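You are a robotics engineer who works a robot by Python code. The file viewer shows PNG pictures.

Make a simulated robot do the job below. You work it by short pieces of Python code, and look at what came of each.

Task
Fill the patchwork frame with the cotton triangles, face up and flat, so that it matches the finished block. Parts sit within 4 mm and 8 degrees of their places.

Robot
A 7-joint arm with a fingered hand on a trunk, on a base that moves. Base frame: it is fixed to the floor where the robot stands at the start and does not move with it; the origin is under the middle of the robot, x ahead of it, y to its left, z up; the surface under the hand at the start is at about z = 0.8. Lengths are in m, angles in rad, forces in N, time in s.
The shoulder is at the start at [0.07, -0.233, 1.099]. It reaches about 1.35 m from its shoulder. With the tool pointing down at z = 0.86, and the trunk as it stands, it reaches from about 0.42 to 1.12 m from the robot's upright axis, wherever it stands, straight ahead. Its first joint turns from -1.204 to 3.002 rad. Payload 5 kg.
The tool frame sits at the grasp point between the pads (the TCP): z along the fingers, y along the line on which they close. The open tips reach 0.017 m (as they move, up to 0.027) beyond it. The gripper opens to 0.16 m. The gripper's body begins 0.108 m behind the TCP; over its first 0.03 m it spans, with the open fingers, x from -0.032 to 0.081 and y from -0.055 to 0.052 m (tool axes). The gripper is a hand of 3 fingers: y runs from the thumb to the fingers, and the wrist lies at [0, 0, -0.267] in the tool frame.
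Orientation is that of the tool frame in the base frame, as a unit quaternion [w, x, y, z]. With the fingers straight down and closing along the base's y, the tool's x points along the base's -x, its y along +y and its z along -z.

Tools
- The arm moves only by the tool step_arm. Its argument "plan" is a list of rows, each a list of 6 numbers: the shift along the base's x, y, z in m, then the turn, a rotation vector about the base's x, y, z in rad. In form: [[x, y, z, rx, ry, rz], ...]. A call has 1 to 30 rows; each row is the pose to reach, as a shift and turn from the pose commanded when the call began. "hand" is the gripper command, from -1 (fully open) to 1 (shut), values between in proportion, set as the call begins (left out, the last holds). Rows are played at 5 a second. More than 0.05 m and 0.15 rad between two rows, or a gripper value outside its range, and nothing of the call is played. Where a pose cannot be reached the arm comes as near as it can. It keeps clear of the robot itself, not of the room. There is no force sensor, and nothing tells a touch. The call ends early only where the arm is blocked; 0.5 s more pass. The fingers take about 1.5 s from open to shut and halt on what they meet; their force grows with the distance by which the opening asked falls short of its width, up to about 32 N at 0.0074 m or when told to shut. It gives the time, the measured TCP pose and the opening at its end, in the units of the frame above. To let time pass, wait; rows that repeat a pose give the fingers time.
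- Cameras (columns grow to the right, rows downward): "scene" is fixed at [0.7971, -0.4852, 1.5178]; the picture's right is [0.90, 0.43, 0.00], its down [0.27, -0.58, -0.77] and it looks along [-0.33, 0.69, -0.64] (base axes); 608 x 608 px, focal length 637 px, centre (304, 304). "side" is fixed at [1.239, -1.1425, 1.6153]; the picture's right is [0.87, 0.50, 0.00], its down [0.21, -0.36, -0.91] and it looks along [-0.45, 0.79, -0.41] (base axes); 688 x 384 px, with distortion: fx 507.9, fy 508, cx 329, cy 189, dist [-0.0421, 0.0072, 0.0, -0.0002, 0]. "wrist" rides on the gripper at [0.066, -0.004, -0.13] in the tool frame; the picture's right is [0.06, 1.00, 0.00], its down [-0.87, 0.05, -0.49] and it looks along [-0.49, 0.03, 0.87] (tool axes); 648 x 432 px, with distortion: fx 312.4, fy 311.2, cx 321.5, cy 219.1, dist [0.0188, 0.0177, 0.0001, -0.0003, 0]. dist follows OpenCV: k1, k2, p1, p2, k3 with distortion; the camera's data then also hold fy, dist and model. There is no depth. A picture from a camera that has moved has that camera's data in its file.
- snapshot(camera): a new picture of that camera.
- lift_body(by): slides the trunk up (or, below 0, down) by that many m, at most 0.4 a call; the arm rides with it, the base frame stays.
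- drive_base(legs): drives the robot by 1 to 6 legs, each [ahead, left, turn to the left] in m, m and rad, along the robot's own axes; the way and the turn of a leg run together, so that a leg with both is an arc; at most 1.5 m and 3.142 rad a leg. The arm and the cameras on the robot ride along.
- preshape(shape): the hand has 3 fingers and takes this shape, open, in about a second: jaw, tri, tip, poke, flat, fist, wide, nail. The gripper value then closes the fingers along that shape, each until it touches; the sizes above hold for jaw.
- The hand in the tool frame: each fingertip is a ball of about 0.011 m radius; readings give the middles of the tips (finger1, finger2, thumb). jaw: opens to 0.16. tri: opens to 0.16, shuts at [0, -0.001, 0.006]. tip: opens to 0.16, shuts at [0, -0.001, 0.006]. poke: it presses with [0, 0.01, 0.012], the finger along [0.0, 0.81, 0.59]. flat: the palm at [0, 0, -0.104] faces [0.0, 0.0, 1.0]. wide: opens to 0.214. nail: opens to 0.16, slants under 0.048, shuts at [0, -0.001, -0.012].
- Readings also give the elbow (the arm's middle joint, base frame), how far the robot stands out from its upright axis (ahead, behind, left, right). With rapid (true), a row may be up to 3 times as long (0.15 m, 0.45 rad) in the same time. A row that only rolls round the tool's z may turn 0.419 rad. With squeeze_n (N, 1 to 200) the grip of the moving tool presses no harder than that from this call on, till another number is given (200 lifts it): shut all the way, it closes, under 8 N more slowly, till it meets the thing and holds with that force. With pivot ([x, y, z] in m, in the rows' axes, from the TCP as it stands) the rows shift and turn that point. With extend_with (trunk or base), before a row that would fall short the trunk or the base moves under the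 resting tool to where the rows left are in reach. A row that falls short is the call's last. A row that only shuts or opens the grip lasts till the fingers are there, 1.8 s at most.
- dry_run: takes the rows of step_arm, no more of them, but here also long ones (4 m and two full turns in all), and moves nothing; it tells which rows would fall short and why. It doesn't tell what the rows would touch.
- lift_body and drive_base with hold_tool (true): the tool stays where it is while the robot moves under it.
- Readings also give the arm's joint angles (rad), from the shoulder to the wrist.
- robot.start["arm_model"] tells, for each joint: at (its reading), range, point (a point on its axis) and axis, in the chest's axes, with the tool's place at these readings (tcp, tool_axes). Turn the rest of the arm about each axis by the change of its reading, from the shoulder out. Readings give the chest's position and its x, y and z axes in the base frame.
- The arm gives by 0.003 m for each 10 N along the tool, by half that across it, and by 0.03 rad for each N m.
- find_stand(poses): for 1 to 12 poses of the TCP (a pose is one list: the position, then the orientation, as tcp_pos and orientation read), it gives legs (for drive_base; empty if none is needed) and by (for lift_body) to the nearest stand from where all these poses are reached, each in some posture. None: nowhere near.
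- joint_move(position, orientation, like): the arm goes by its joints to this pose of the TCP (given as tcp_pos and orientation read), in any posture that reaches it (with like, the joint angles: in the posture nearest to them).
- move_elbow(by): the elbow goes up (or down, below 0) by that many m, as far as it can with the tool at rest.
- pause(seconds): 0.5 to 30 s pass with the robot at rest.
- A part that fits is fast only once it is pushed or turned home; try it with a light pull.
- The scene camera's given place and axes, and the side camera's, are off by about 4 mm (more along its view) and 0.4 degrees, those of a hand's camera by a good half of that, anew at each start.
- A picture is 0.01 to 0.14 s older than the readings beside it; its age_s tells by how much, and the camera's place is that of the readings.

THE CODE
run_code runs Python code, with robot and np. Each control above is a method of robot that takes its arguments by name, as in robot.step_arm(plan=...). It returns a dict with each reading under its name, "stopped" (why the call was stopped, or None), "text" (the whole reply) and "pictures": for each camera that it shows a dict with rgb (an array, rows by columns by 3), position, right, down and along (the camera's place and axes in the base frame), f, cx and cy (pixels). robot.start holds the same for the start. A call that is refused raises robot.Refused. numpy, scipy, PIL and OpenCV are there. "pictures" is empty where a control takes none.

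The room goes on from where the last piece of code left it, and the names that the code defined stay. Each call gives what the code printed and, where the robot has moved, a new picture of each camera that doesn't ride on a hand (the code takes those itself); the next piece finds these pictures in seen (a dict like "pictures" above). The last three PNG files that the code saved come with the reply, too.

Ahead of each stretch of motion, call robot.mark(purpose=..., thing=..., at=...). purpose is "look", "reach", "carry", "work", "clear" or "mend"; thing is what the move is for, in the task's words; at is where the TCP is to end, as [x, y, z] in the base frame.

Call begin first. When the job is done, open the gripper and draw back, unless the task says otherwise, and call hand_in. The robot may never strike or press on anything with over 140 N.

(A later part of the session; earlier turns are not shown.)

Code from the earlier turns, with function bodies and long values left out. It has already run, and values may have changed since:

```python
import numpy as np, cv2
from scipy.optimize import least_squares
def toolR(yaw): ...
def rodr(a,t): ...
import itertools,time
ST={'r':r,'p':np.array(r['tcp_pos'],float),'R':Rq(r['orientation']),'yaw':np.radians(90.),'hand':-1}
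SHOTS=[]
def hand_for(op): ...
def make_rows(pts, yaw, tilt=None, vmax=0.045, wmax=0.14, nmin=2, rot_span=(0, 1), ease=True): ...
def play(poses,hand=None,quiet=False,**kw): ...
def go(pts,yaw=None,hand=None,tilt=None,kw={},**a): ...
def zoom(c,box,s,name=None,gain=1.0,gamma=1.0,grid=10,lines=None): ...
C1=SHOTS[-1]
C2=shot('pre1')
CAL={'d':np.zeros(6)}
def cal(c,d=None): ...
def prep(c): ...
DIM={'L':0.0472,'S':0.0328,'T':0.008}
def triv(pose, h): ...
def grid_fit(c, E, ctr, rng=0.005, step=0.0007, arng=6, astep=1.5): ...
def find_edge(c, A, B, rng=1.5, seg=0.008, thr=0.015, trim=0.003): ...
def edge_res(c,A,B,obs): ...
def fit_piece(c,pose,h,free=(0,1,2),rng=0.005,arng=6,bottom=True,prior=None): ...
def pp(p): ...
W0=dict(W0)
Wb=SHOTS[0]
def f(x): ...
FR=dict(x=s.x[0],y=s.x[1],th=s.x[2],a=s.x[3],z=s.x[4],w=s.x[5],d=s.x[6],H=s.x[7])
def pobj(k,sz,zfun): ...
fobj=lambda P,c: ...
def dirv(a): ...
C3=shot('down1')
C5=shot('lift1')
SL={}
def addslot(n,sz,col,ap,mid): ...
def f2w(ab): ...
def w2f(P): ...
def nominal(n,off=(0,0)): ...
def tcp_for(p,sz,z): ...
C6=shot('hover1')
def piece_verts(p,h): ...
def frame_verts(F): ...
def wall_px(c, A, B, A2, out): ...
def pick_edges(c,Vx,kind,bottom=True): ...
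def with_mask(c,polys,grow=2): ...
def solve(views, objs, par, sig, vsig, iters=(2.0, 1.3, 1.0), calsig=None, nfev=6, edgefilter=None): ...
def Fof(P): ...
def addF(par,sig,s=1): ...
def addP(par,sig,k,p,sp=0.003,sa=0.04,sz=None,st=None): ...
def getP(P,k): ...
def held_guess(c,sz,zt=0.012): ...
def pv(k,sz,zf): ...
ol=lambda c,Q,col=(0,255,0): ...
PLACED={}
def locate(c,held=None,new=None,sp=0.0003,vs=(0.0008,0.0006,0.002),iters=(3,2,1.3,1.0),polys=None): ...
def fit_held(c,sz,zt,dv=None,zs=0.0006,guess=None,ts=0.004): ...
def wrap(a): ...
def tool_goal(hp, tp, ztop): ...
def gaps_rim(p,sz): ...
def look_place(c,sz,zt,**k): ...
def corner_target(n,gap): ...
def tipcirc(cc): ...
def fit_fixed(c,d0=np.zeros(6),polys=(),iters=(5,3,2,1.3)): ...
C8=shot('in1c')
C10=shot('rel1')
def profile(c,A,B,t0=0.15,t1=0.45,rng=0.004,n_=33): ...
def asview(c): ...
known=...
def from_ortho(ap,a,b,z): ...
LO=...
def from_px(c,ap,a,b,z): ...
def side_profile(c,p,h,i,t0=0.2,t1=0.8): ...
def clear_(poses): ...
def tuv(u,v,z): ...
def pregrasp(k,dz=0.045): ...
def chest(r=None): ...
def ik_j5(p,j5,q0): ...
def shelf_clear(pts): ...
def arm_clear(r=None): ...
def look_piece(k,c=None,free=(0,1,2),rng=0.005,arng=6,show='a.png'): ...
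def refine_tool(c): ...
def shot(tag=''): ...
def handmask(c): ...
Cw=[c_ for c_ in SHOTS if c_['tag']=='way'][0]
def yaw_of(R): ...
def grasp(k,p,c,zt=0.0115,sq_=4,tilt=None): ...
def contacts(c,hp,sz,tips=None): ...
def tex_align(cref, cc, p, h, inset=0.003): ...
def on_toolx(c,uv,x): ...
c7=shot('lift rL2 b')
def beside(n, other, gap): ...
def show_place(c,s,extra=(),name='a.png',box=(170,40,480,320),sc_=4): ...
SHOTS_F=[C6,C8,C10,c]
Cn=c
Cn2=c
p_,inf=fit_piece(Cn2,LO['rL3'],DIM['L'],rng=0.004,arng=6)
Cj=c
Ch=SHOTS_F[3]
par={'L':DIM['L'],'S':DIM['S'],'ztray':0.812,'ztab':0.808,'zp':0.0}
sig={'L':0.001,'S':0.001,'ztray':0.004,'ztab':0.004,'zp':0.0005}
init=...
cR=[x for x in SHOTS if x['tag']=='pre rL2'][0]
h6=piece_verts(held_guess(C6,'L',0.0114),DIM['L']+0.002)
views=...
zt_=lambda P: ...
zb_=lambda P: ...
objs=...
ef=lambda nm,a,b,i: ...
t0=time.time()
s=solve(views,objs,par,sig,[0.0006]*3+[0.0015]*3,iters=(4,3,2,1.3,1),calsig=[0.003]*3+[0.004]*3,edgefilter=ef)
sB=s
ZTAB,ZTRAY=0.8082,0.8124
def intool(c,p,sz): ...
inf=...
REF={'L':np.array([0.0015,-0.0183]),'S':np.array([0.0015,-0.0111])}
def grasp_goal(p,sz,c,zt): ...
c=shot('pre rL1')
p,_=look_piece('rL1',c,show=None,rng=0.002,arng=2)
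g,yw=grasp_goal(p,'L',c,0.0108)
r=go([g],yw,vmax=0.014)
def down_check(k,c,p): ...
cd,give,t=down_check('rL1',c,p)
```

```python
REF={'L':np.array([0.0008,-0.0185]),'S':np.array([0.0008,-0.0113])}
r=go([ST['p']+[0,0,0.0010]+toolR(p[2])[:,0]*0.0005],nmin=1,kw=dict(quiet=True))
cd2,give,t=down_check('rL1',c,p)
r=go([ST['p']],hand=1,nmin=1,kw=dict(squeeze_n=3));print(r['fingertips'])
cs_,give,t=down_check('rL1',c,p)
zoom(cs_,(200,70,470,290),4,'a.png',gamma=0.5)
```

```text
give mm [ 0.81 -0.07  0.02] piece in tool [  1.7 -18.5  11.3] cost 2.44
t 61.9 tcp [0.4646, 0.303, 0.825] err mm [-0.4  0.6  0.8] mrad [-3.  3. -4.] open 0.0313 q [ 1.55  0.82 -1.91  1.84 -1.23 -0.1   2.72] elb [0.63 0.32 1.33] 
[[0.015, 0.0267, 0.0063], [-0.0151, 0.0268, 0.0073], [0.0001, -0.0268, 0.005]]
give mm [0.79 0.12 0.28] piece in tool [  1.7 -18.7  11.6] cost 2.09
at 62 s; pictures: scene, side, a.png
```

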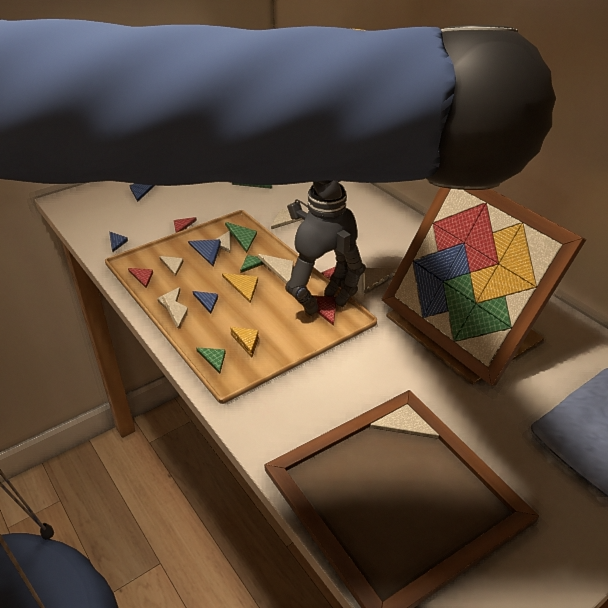

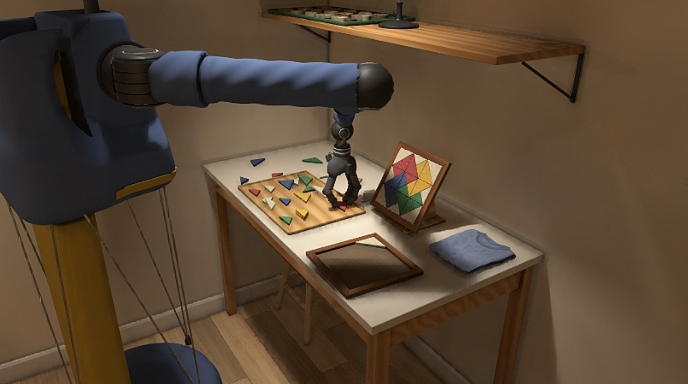

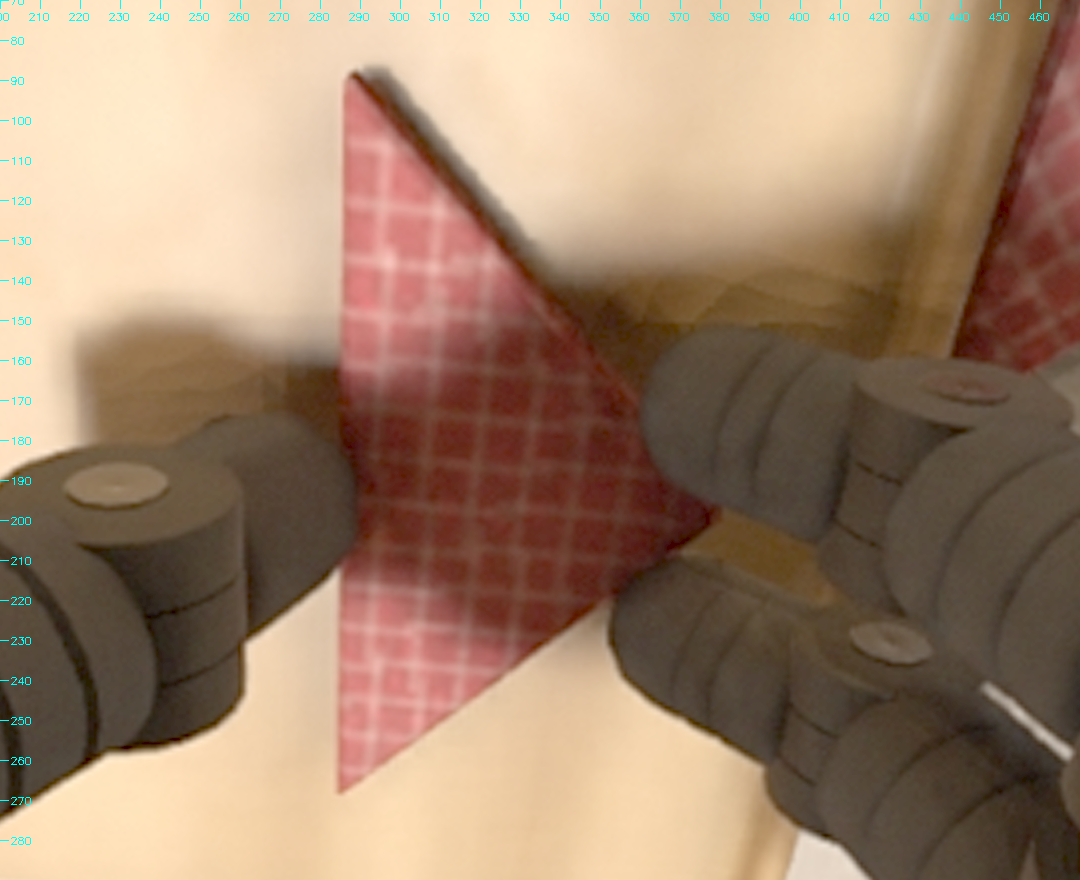

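```python
def lift(h=0.02):
    p0=ST['p'].copy();return play([(p0+[0,0,z],ST['R'],ST['yaw']) for z in (0.0015,0.005,0.012,h)])
robot.mark(purpose='carry',thing='large red triangle',at=[0.682,0.077,0.834])
r=lift(0.022);print(r['fingertips'])
ok=r['opening']>0.0295
if ok:
    tp=beside('rTL','cTL',0.0010);g=tcp_for(tp,'L',0.8395);yw=tp[2]%(2*np.pi)
    ps=make_rows([ST['p']+[0,-0.06,0.015],g+[-0.05,0,0.03],g+[0,0,0.015],g],yw,wmax=0.145,rot_span=(0.0,0.97));print(len(ps),clear_(ps))
    r=play(ps);c=shot('hover rTL');print('tcp-cmd',np.round((c['tcp']-ST['p'])*1e3,1),r['fingertips'])
    s,hp=look_place(c,'L',0.0116)
    show_place(c,s,[(hp,'L')],box=(100,0,560,432),sc_=3)
```

```text
t 63.2 tcp [0.4646, 0.3023, 0.8468] err mm [-0.4 -0.1  0.6] mrad [-1.  2. -4.] open 0.0311 q [ 1.58  0.83 -1.9   1.86 -1.26 -0.09  2.73] elb [0.63 0.32 1.35] 
[[0.015, 0.0267, 0.0063], [-0.0155, 0.0262, 0.0066], [0.0001, -0.0268, 0.005]]
29 (np.float64(0.058), np.float64(0.287))
t 69.4 tcp [0.6822, 0.0761, 0.8394] err mm [-0.1 -0.5 -0.1] mrad [-2.  4. -2.] open 0.031 q [ 1.8   1.35 -2.17  1.98 -1.2  -0.1  -1.51] elb [0.83 0.09 1.36] 
tcp-cmd [-0.5 -1.7 -0.1] [[0.0154, 0.0256, 0.0057], [-0.0155, 0.0262, 0.0066], [0.0001, -0.0268, 0.005]]
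view [-0.8  0.8 -0.8  1.7 -0.8  1.8] rms 0.29 held [0.6802 0.0943 -77.4 deg z 0.8301 tilt 0.0 0.0] [5, 6, 5] 0.19 [-0.03, -0.06, -0.08] zt 0.0093
at 69 s; pictures: scene, side, a.png
```

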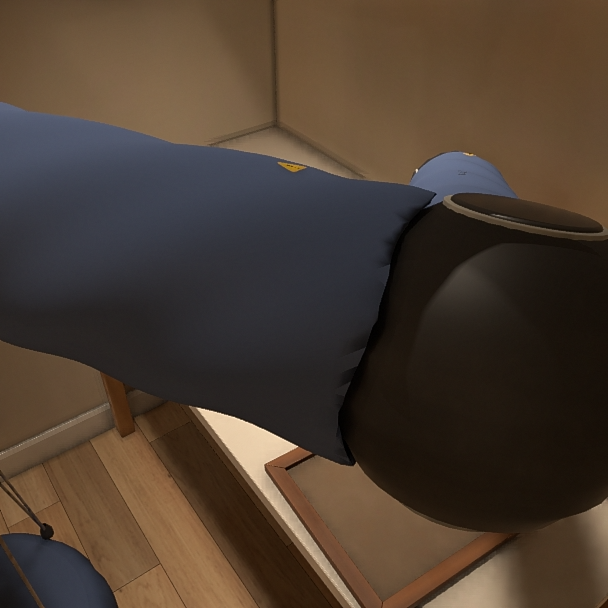

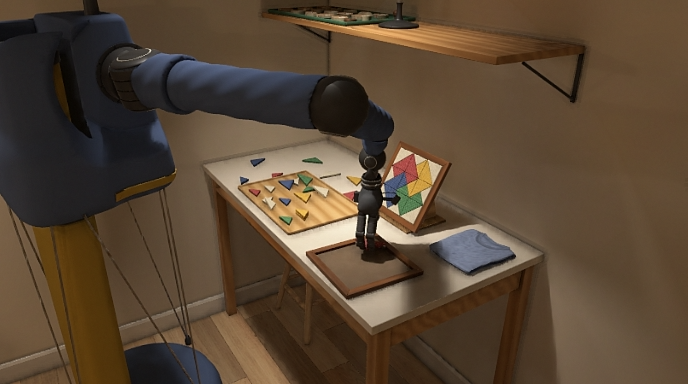

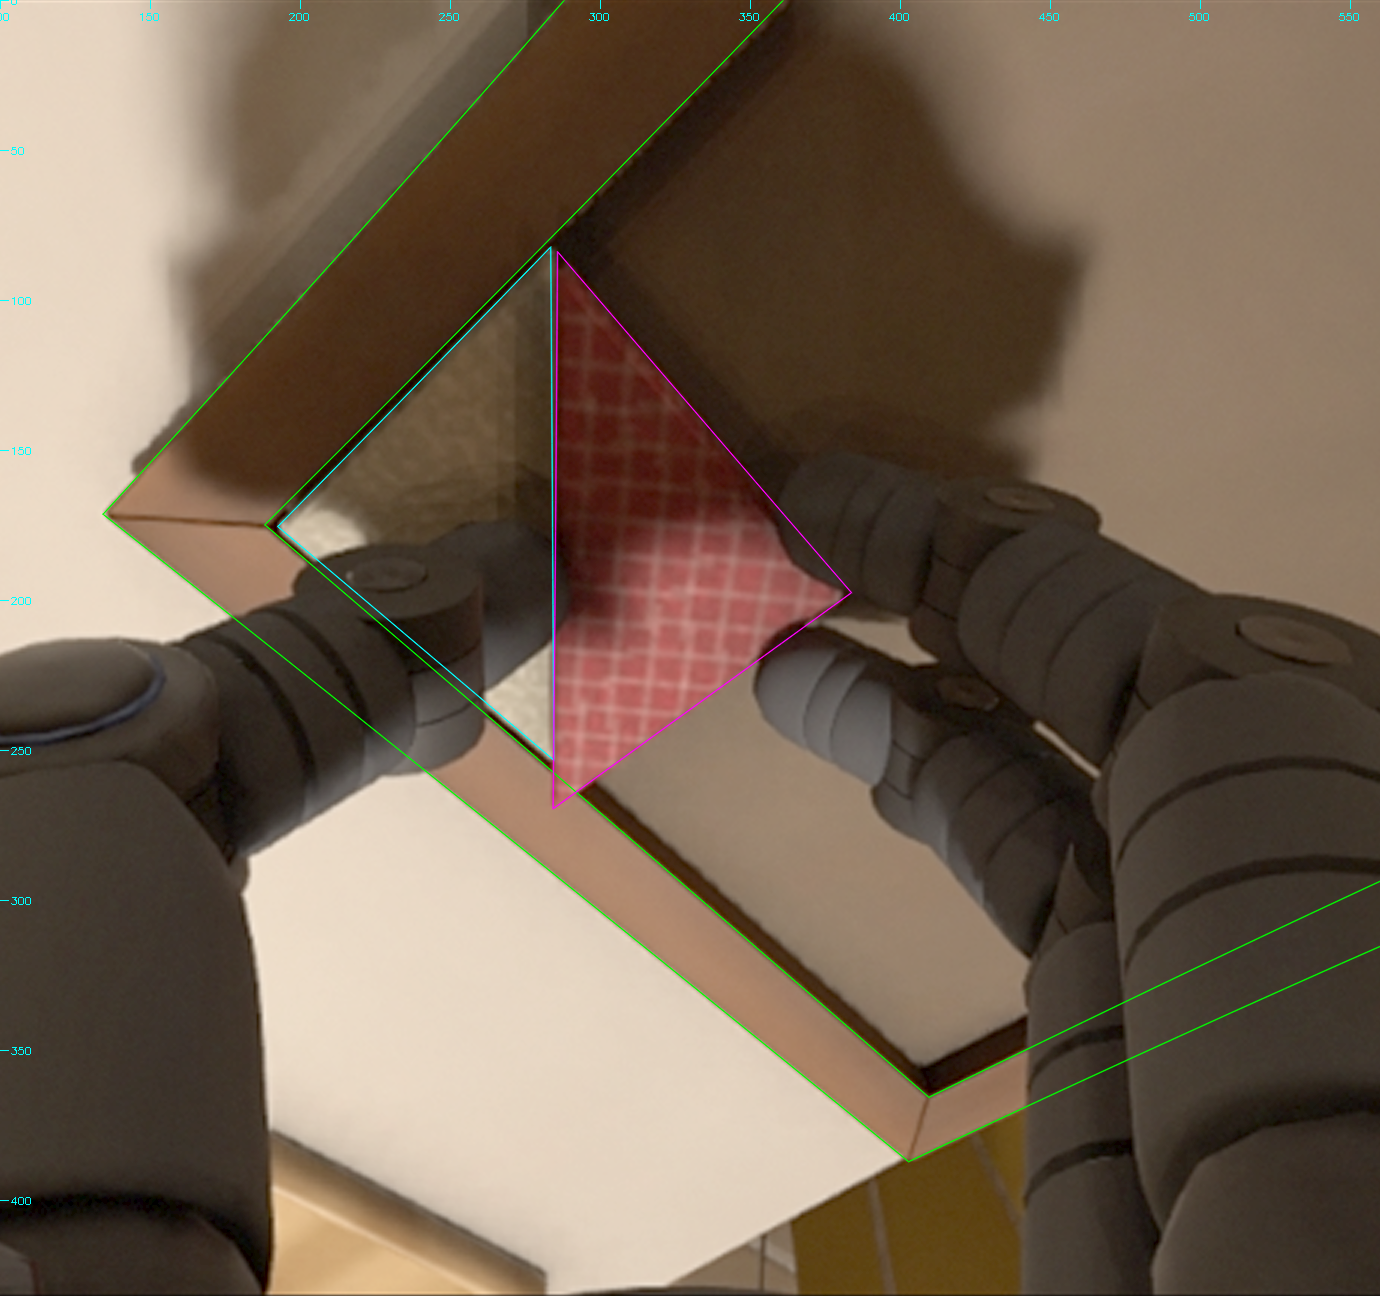

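```python
def fit_held2(c,sz,zt,guess=None,tilt=(0,0),rng=0.003):
    cc=cal(prep(c));t=np.r_[REF[sz],zt] if guess is None else np.r_[guess[:2],zt];m=c['tcp']+c['Rt']@t
    p=np.array([m[0],m[1],yaw_of(c['Rt'])+(0 if guess is None else guess[2]),m[2],tilt[0],tilt[1]]);h=DIM[sz]
    Vx,nz=triv(p,h);ctr=Vx.mean(0);E=[(Vx[0],Vx[1],0.4),(Vx[1],Vx[2],1),(Vx[2],Vx[0],1)]
    _,dx,a=grid_fit(cc,E,ctr,rng,0.0005,3,1);m=rodr([0,0,1.],a)@(p[[0,1,3]]-ctr)+ctr+dx;p[:2]=m[:2];p[2]+=a
    for rg in (1.5,1.0,1.0):
        Vx,_=triv(p,h);obs=[find_edge(cc,Vx[i],Vx[(i+1)%3],rg,seg=0.006) for i in range(3)];W=[0.25,1,1]
        def f(x):
            q=p.copy();q[:3]=x;Vx,_=triv(q,h);return np.r_[np.concatenate([W[i]*edge_res(cc,Vx[i],Vx[(i+1)%3],obs[i]) for i in range(3)]),0.1*(x-p[:3])/[.002,.002,.05]]
        p[:3]=least_squares(f,p[:3],loss='soft_l1',f_scale=0.3,x_scale=[1e-3,1e-3,0.02]).x
    Vx,_=triv(p,h);return p,dict(n=[len(o) for o in obs],mean=[round(float(np.mean(edge_res(cc,Vx[i],Vx[(i+1)%3],obs[i]))),2) if obs[i] else None for i in range(3)])
def recam(p,c0,c1):
    R0=np.array([c0['right'],c0['down'],c0['along']]);R1=np.array([c1['right'],c1['down'],c1['along']]);M=R1.T@R0
    m=M@(p[[0,1,3]]-c0['position'])+c1['position'];d=M@dirv(p[2]);return np.array([m[0],m[1],np.arctan2(d[1],d[0]),m[2],p[4],p[5]])
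def look_place(c,sz,zt,tilt=(0,0),guess=None,**k):
    h0,inf=fit_held2(c,sz,zt,guess,tilt);s=locate(c,(h0,sz),**k);hp=recam(h0,cal(c),s['cs'][0]);t=c['Rt'].T@(h0[[0,1,3]]-c['tcp'])
    print('view',np.round(s['dv'][0]*1e3,1),'rms %.2f'%s['rms'],'| held',pp(hp),inf,'in tool',np.round(t*1e3,1),'%.1f'%np.degrees(wrap(h0[2]-yaw_of(c['Rt']))))
    return s,hp
def segdist(P,A,B):
    t=np.clip((P-A)@(B-A)/((B-A)@(B-A)),0,1);return np.linalg.norm(P-A-t*(B-A))
RC=0.0008  # corner radius
def core(p,sz):
    Vx=triv(p,DIM[sz])[0][:,:2];ctr=(Vx[0]*np.sqrt(2)+Vx[1]+Vx[2])/(2+np.sqrt(2));return ctr+(Vx-ctr)*(1-RC/(DIM[sz]*0.41421))
def pgap(A,B):
    sep=-9
    for Q,O in ((A,B),(B,A)):
        for i in range(3):
            e=Q[(i+1)%3]-Q[i];n=np.array([e[1],-e[0]])/np.linalg.norm(e);sep=max(sep,((O-Q[i])@n).min())
    if sep>0: sep=min(segdist(P,Q[i],Q[(i+1)%3]) for Q,O in ((A,B),(B,A)) for P in O for i in range(3))
    return sep-2*RC
def gaps(p,sz,skip=None,lim=0.004,PL=None):
    A=core(p,sz);q=w2f(A);o={}
    for nm,v in (('R',q[:,0].max()),('Lf',-q[:,0].min()),('T',q[:,1].max()),('B',-q[:,1].min())): o['rim'+nm]=FR['a']-v-RC
    for k,pk in (PL or PLACED).items():
        if k!=skip and np.linalg.norm(pk[:2]-p[:2])<0.11: o[k]=pgap(A,core(pk,SL[k]['sz']))
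    return {k:round(float(v)*1e3,2) for k,v in o.items() if v<lim}
s,hp=look_place(c,'L',0.0116);print(gaps(hp,'L'),gaps(tp,'L'))
g,yw=tool_goal(hp,tp,FR['z']+0.008+0.0012);print((g-ST['p'])*1e3)
r=go([g],yw,nmin=2);c2=shot('low rTL');print('tcp-cmd',np.round((c2['tcp']-ST['p'])*1e3,1),r['fingertips'])
s,hp=look_place(c2,'L',0.0116);print(gaps(hp,'L'),np.round((hp-tp)[:3]*1e3,2))
show_place(c2,s,[(hp,'L')])
```

```text
view [-0.8  0.8 -0.8  1.7 -0.8  1.8] rms 0.29 | held [0.6789 0.0942 -77.5 deg z 0.8288 tilt 0.0 0.0] {'n': [0, 9, 6], 'mean': [None, -0.03, -0.04]} in tool [  1.6 -18.7  11.6] -0.2
{'rimT': 3.73, 'cTL': 1.55} {'rimLf': 3.75, 'rimT': 3.36, 'cTL': 1.01}
[-0.6627  0.7022 -6.7606]
t 70.1 tcp [0.6823, 0.0766, 0.8341] err mm [ 0.6 -0.7  1.4] mrad [-2.  2.  2.] open 0.0311 q [ 1.78  1.34 -2.18  1.97 -1.19 -0.11 -1.52] elb [0.83 0.1  1.36] 
tcp-cmd [-1.5  0.2  1.8] [[0.0154, 0.0256, 0.0057], [-0.0155, 0.0262, 0.0066], [0.0001, -0.0268, 0.005]]
view [ 0.1  0.5 -0.2  0.6  1.5  0.8] rms 0.34 | held [0.6772 0.0954 -77.0 deg z 0.8233 tilt 0.0 0.0] {'n': [0, 9, 6], 'mean': [None, -0.03, -0.05]} in tool [  1.6 -18.5  11.6] -0.1
{'rimLf': 2.79, 'rimT': 3.27, 'cTL': 0.41} [-0.92  0.56  3.31]
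at 70 s; pictures: scene, side, a.png
```

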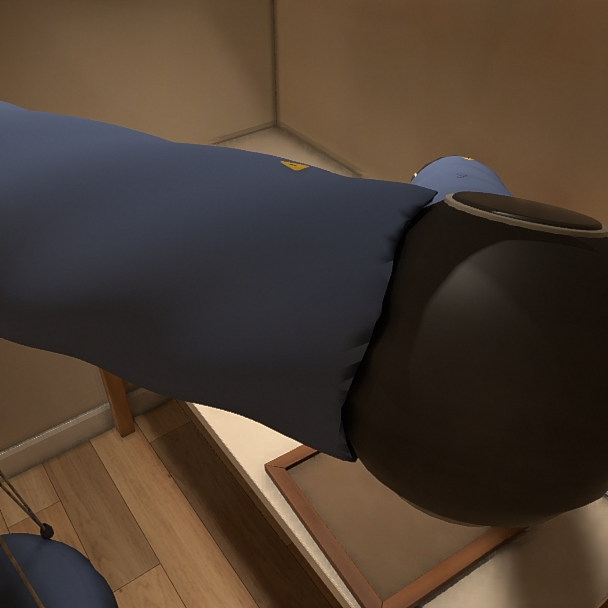

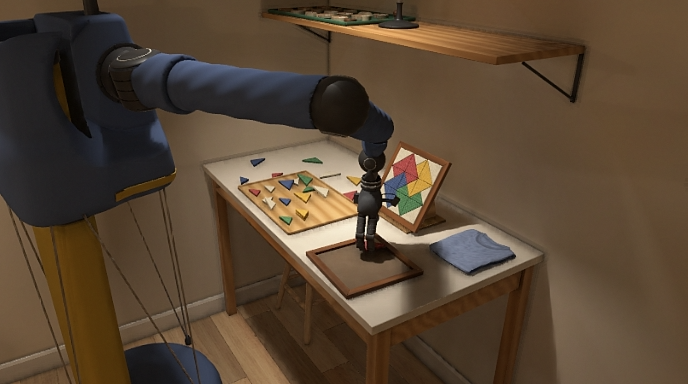

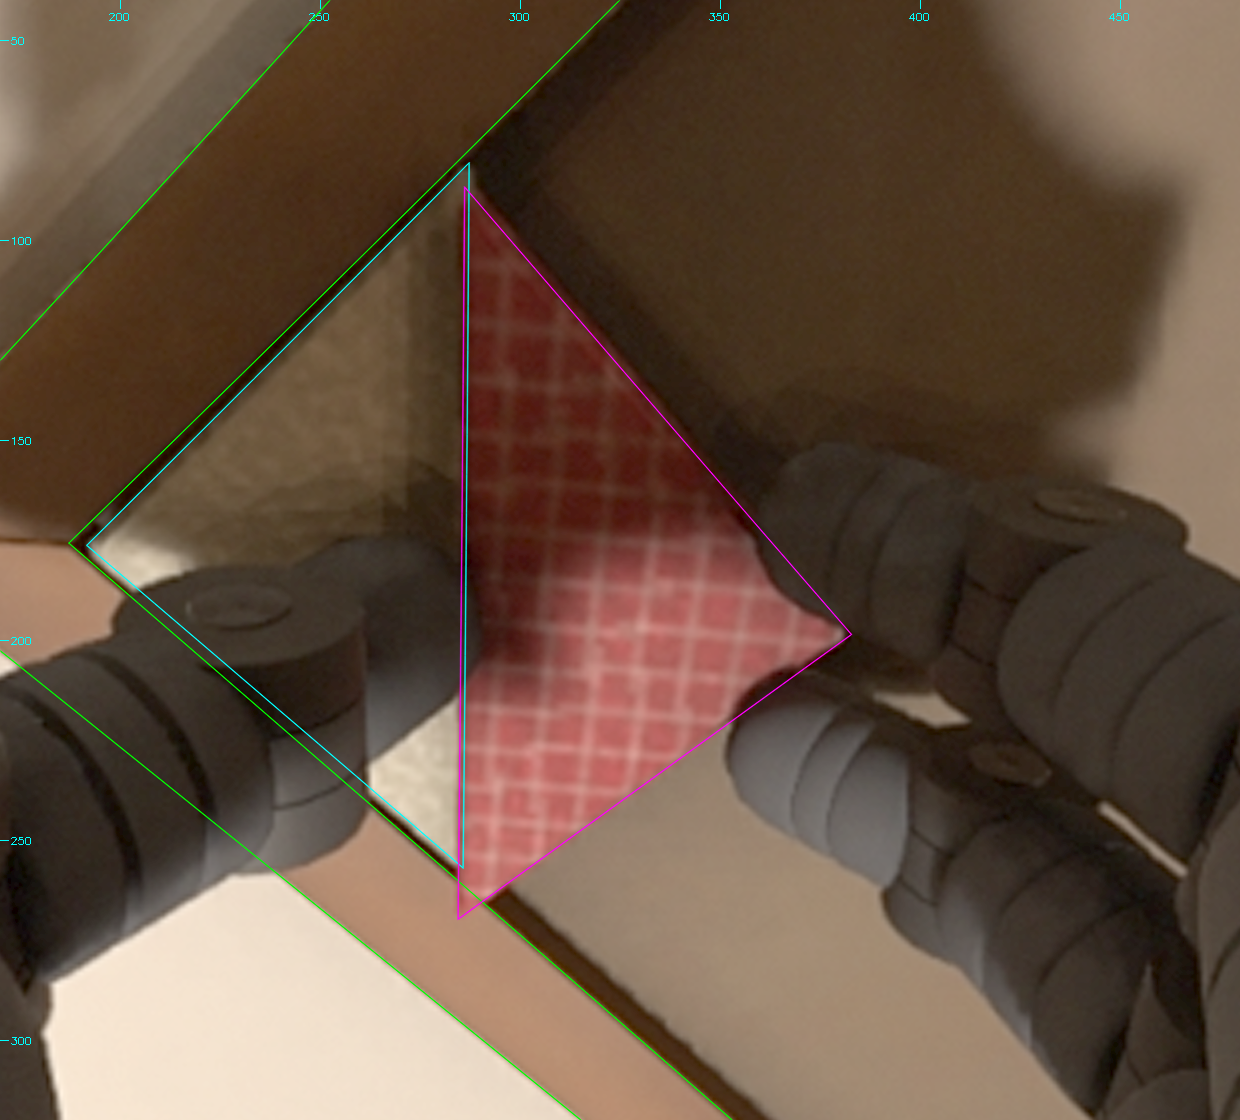

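```python
g,yw=tool_goal(hp,tp,hp[3]-0.0013);print((g-ST['p'])*1e3)
r=go([g],yw,nmin=1);c3=shot('low2 rTL');print('tcp-cmd',np.round((c3['tcp']-ST['p'])*1e3,1),r['fingertips'])
s,hp=look_place(c3,'L',0.0116);print(gaps(hp,'L'),np.round((hp-tp)[:3]*1e3,2),np.round(s['dvsd']*1e3,2))
r=go([ST['p']],hand=hand_for(0.042),nmin=1);c4=shot('rel rTL')
def find_placed(c,n,guess,rng=0.003,others=()):
    sz=SL[n]['sz'];PLACED.pop(n,None);s=locate(c,(np.r_[guess[:3],FR['z'],0,0],sz),new=list(others));cc=s['cs'][0];cc['mask']=prep(c)['mask']
    p=np.r_[guess[:3],FR['z'],0,0];Vx,nz=triv(p,DIM[sz]);ctr=Vx.mean(0);_,dx,a=grid_fit(cc,[(Vx[i],Vx[(i+1)%3],1) for i in range(3)],ctr,rng,0.0004,4,0.8)
    m=rodr([0,0,1.],a)@(p[[0,1,3]]-ctr)+ctr+dx;p[:2]=m[:2];p[2]+=a;PLACED[n]=p
    s=locate(c,new=[n]+list(others))
    for k in [n]+list(others): PLACED[k]=getP(s['P'],k)
    p=PLACED[n];d=(p-guess)[:3];print(n,'lies',pp(p),'rms %.2f'%s['rms'],'shift in tool x,y mm',np.round(toolR(guess[2]).T@np.r_[d[:2],0]*1e3,2)[:2],'%.1f deg'%np.degrees(wrap(d[2])),gaps(p,sz,n))
    return s
s=find_placed(c4,'rTL',hp);show_place(c4,s)
```

```text
[ 0.8555 -0.5748 -1.3   ]
t 70.9 tcp [0.6809, 0.0786, 0.835] err mm [-1.6  1.9  3.6] mrad [1. 6. 4.] open 0.0315 q [ 1.78  1.34 -2.17  1.97 -1.18 -0.11 -1.52] elb [0.83 0.1  1.36] 
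tcp-cmd [-2.6  1.2  2. ] [[0.0146, 0.0265, 0.0075], [-0.0155, 0.0262, 0.0066], [0.0005, -0.0269, 0.0042]]
view [ 0.2  0.4 -0.5  0.2  1.4  1. ] rms 0.33 | held [0.6772 0.0957 -76.8 deg z 0.8225 tilt 0.0 0.0] {'n': [0, 9, 6], 'mean': [None, -0.01, -0.05]} in tool [  1.5 -18.3  11.6] -0.0
{'rimLf': 2.7, 'rimT': 3.03, 'cTL': 0.28} [-0.96  0.79  5.58] [[0.34 0.29 0.22 1.31 1.36 0.91]]
t 72.1 tcp [0.6812, 0.0777, 0.8331] err mm [-1.3  1.   1.7] mrad [-1.  6.  4.] open 0.0419 q [ 1.78  1.34 -2.17  1.97 -1.18 -0.11 -1.52] elb [0.83 0.1  1.36] 
rTL lies [0.6767 0.0939 -76.6 deg z 0.8128 tilt 0.0 0.0] rms 0.38 shift in tool x,y mm [-0.88  1.64] 0.3 deg {'rimLf': 3.42, 'cTL': 1.72}
at 72 s; pictures: scene, side, a.png
```

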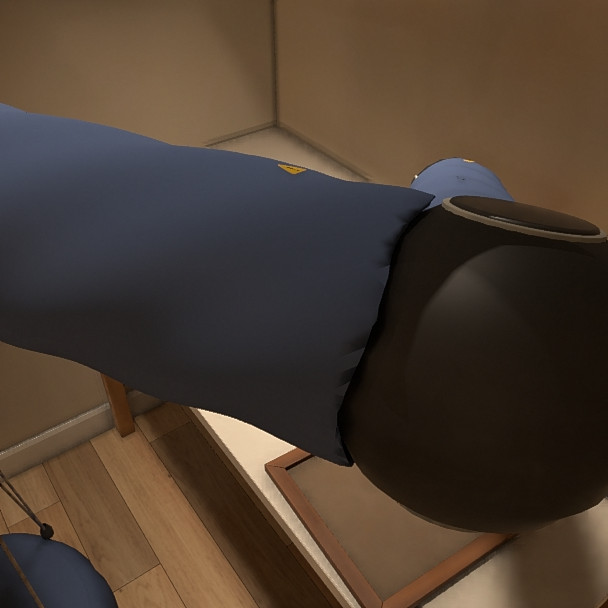

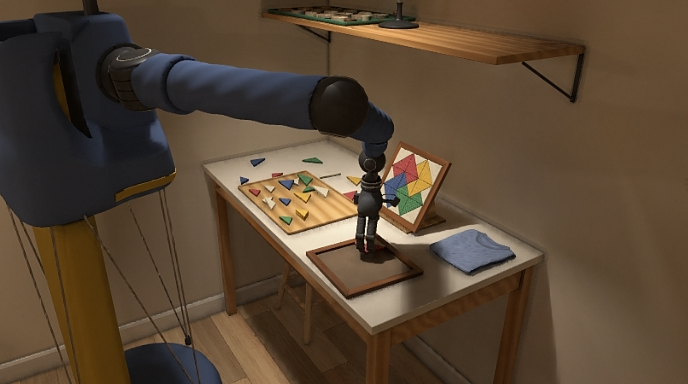

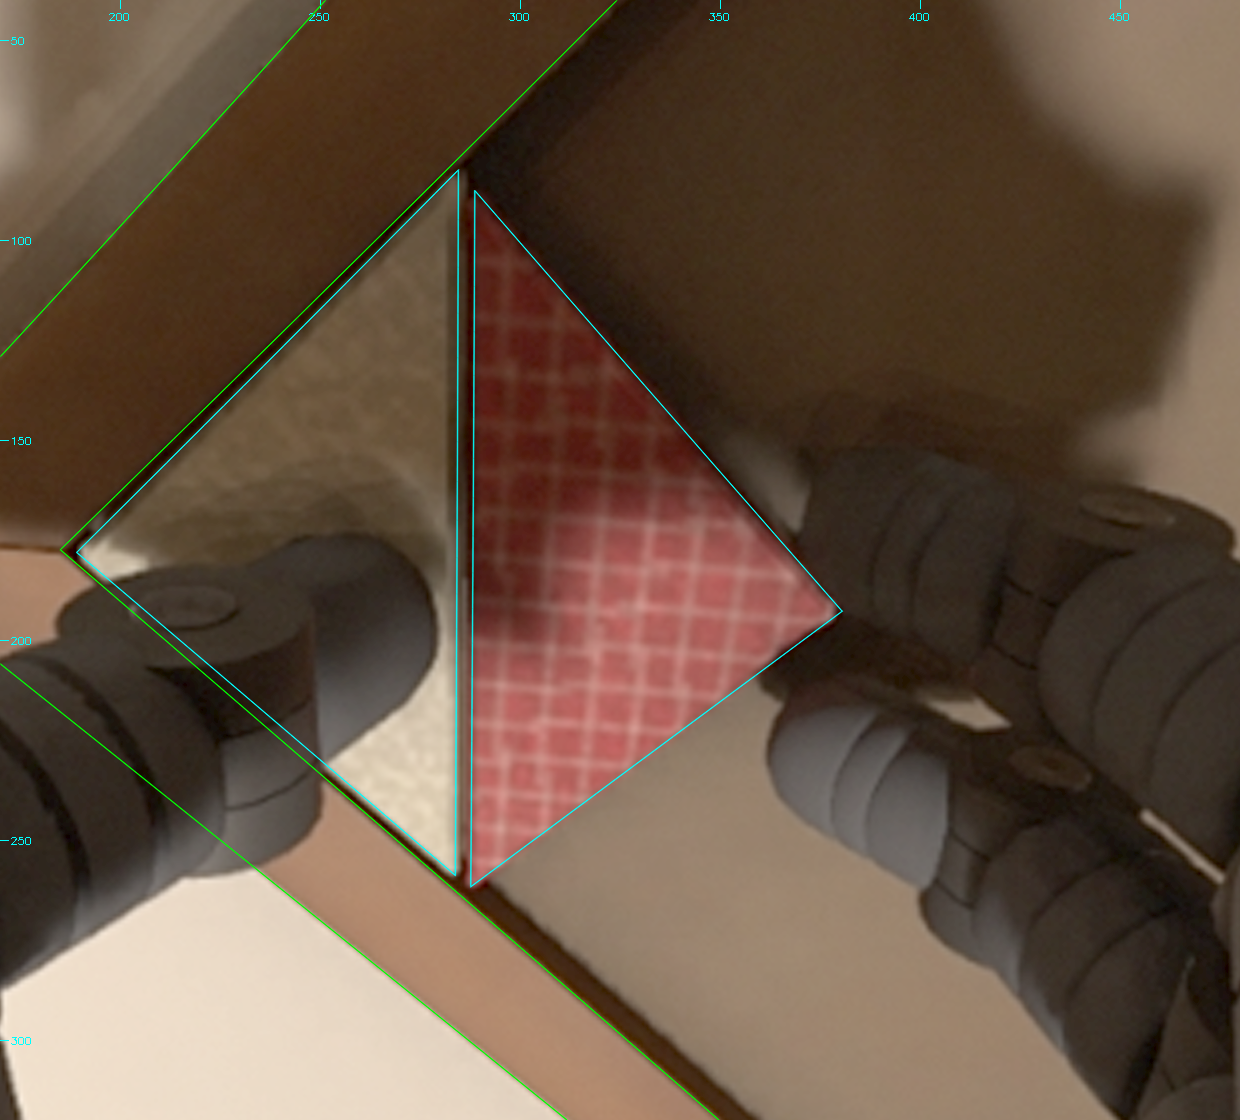

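```python
LO.pop('rL1')
s=find_placed(c4,'rTL',PLACED['rTL'],others=['cTL']);print(gaps(PLACED['cTL'],'L','cTL'))
NAIL=0.0217
def pose_tilted(yaw,alpha,pt_tool,pt_world):
    # alpha>0: fingers lower than the thumb
    R=toolR(yaw)@rodr([1.,0,0],alpha);return pt_world-R@pt_tool,R,yaw
robot.mark(purpose='work',thing='large red triangle',at=[0.679,0.088,0.83])
off=np.array([-0.0010,0.0008,0.0012])   # true - commanded here
pr=PLACED['rTL'];d=dirv(pr[2]);yw=ST['yaw']+wrap(pr[2]-ST['yaw'])-0.004
ap=np.r_[pr[:2],FR['z']]+d*DIM['L'];fn=np.array([0.0008,0.0315,NAIL])
al=np.radians(6.5)
ps=[pose_tilted(yw,al*0.5,fn,ap+d*0.0000+[0,0,-0.0025]-off),pose_tilted(yw,al,fn,ap-d*0.002+[0,0,-0.0064]-off),pose_tilted(yw,al,fn,ap-d*0.007+[0,0,-0.0064]-off)]
print([np.round((q[0]-ST['p'])*1e3,1) for q in ps],(ps[-1][0]+ps[-1][1]@[0,-0.033,NAIL]+off)[2]-FR['z'])
r=play(ps);print(r['fingertips']);c5=shot('push1')
s=locate(c5,new=['rTL','cTL']);print(np.round(s['dv'][0]*1e3,1),s['rms'],{k:gaps(getP(s['P'],k),'L',k,PL={j:getP(s['P'],j) for j in PLACED}) for k in PLACED});show_place(c5,s)
```

```text
rTL lies [0.6767 0.0939 -76.6 deg z 0.8128 tilt 0.0 0.0] rms 0.38 shift in tool x,y mm [-0.02 -0.03] 0.0 deg {'rimLf': 3.39, 'cTL': 2.1}
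{'rimLf': 0.89, 'rimT': 0.83, 'rTL': 2.1}
[array([-1.3, -1.4,  1.1]), array([-1.4, -0.8, -1.1]), array([-2.6,  4. , -1.1])] 0.0009016072880300152
t 73.5 tcp [0.6798, 0.0823, 0.8311] err mm [-0.1  1.6  0.8] mrad [-3. -1. -3.] open 0.0412 q [ 1.77  1.41 -2.16  2.   -1.08 -0.14 -1.57] elb [0.84 0.06 1.35] 
[[0.015, 0.0315, 0.0069], [-0.0146, 0.0325, 0.0073], [0.0004, -0.0348, 0.0046]]
[ 0.1  0.5  0.4 -1.1  0.1  1.2] 0.3886118730176032 {'cTL': {'rimLf': -0.6, 'rimT': 1.96, 'rTL': 2.08}, 'rTL': {'rimLf': 1.54, 'cTL': 2.08}}
at 74 s; pictures: scene, side, a.png
```

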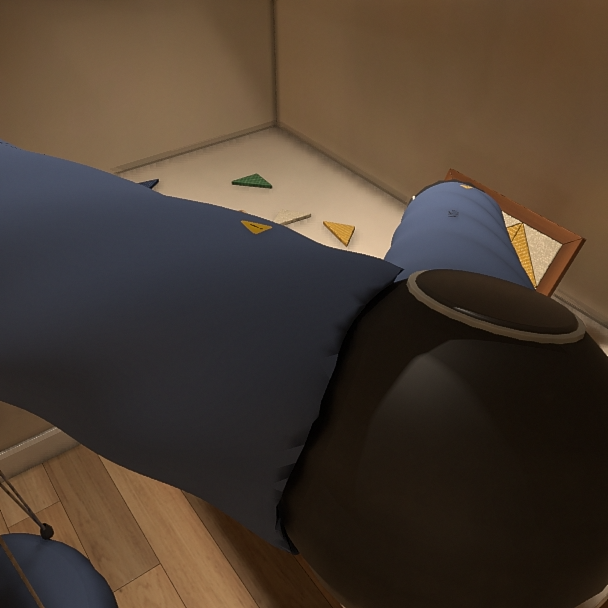

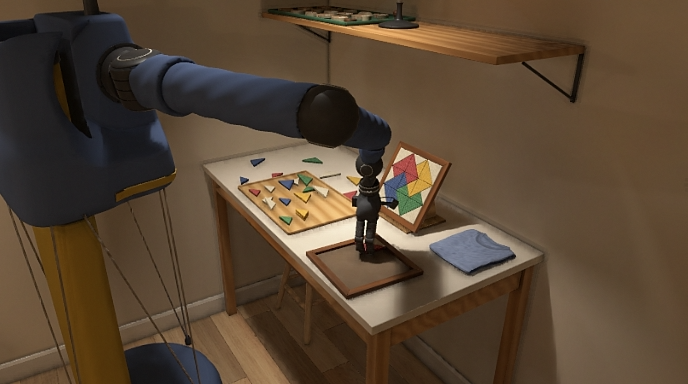

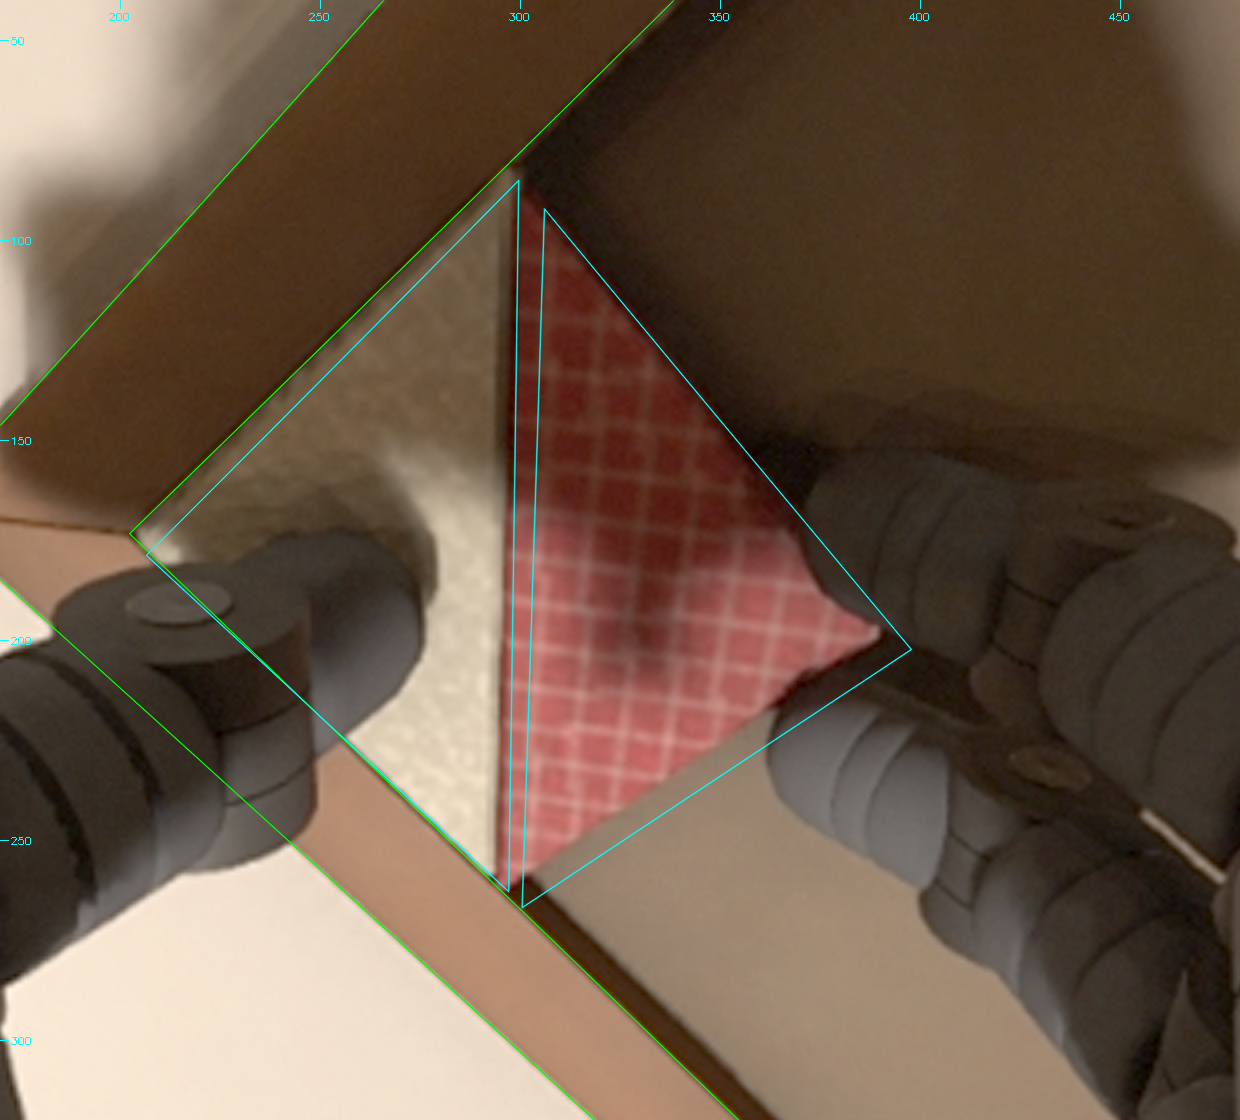

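```python
def refit(c,names,rng=0.0015,iters=(1.5,1.2,1.0)):
    keep={k:PLACED.pop(k) for k in names};s=locate(c,polys=[piece_verts(p,DIM[SL[k]['sz']]+0.002)[:3] for k,p in keep.items()]);cc=s['cs'][0];cc['mask']=prep(c)['mask']
    for k,p in keep.items():
        p=p.copy();Vx,nz=triv(p,DIM[SL[k]['sz']]);ctr=Vx.mean(0)
        if rng>0:
            _,dx,a=grid_fit(cc,[(Vx[i],Vx[(i+1)%3],1) for i in range(3)],ctr,rng,0.0003,2,0.5);m=rodr([0,0,1.],a)@(p[[0,1,3]]-ctr)+ctr+dx;p[:2]=m[:2];p[2]+=a
        PLACED[k]=p
    s=locate(c,new=names,iters=(2.5,)+iters) if False else locate2(c,names,s['dv'][0],iters)
    for k in names: PLACED[k]=getP(s['P'],k)
    print('view',np.round(s['dv'][0]*1e3,1),'rms %.2f'%s['rms'])
    for k in names: print(' ',k,'off nominal mm',np.round((w2f(triv(PLACED[k],DIM[SL[k]['sz']])[0].mean(0))-w2f(triv(nominal(k),DIM[SL[k]['sz']])[0].mean(0)))*1e3,1),'%.1f deg'%np.degrees(wrap(PLACED[k][2]-nominal(k)[2])),gaps(PLACED[k],SL[k]['sz'],k))
    return s
def locate2(c,new,dv,iters,sp=0.0003,sn=0.001):
    cm=with_mask(c,[]);cm['dv']=dv;par={};sig={};objs=[('F','F',lambda P:frame_verts(FR),[0])]
    for k,p in PLACED.items():
        addP(par,sig,k,p,*((sn,sn/0.05) if k in new else (sp,sp/0.04)))
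        objs.append((k,'P',(lambda k:lambda P:piece_verts(getP(P,k),DIM[SL[k]['sz']]))(k),[0]))
    return solve([cm],objs,par,sig,[0.0008]*3+[0.002]*3,iters=iters)
PLACED['cTL']=corner_target('cTL',0.0001);PLACED['rTL']=beside('rTL','cTL',0.0002)
s=refit(c5,['cTL','rTL'],rng=0.001);show_place(c5,s,sc_=4.5);zoom(c5,(190,65,400,280),6,'b.png',gamma=0.55,grid=0)
```

```text
view [-0.2  0.4  1.  -1.3 -0.2  1.1] rms 0.34
  cTL off nominal mm [-0.7  0.9] -0.1 deg {'rimLf': 0.43, 'rimT': 0.2, 'rTL': -1.86}
  rTL off nominal mm [-2.5  0.7] 2.0 deg {'rimLf': 1.19, 'rimT': 1.47, 'cTL': -1.86}
at 74 s; pictures: a.png, b.png
```

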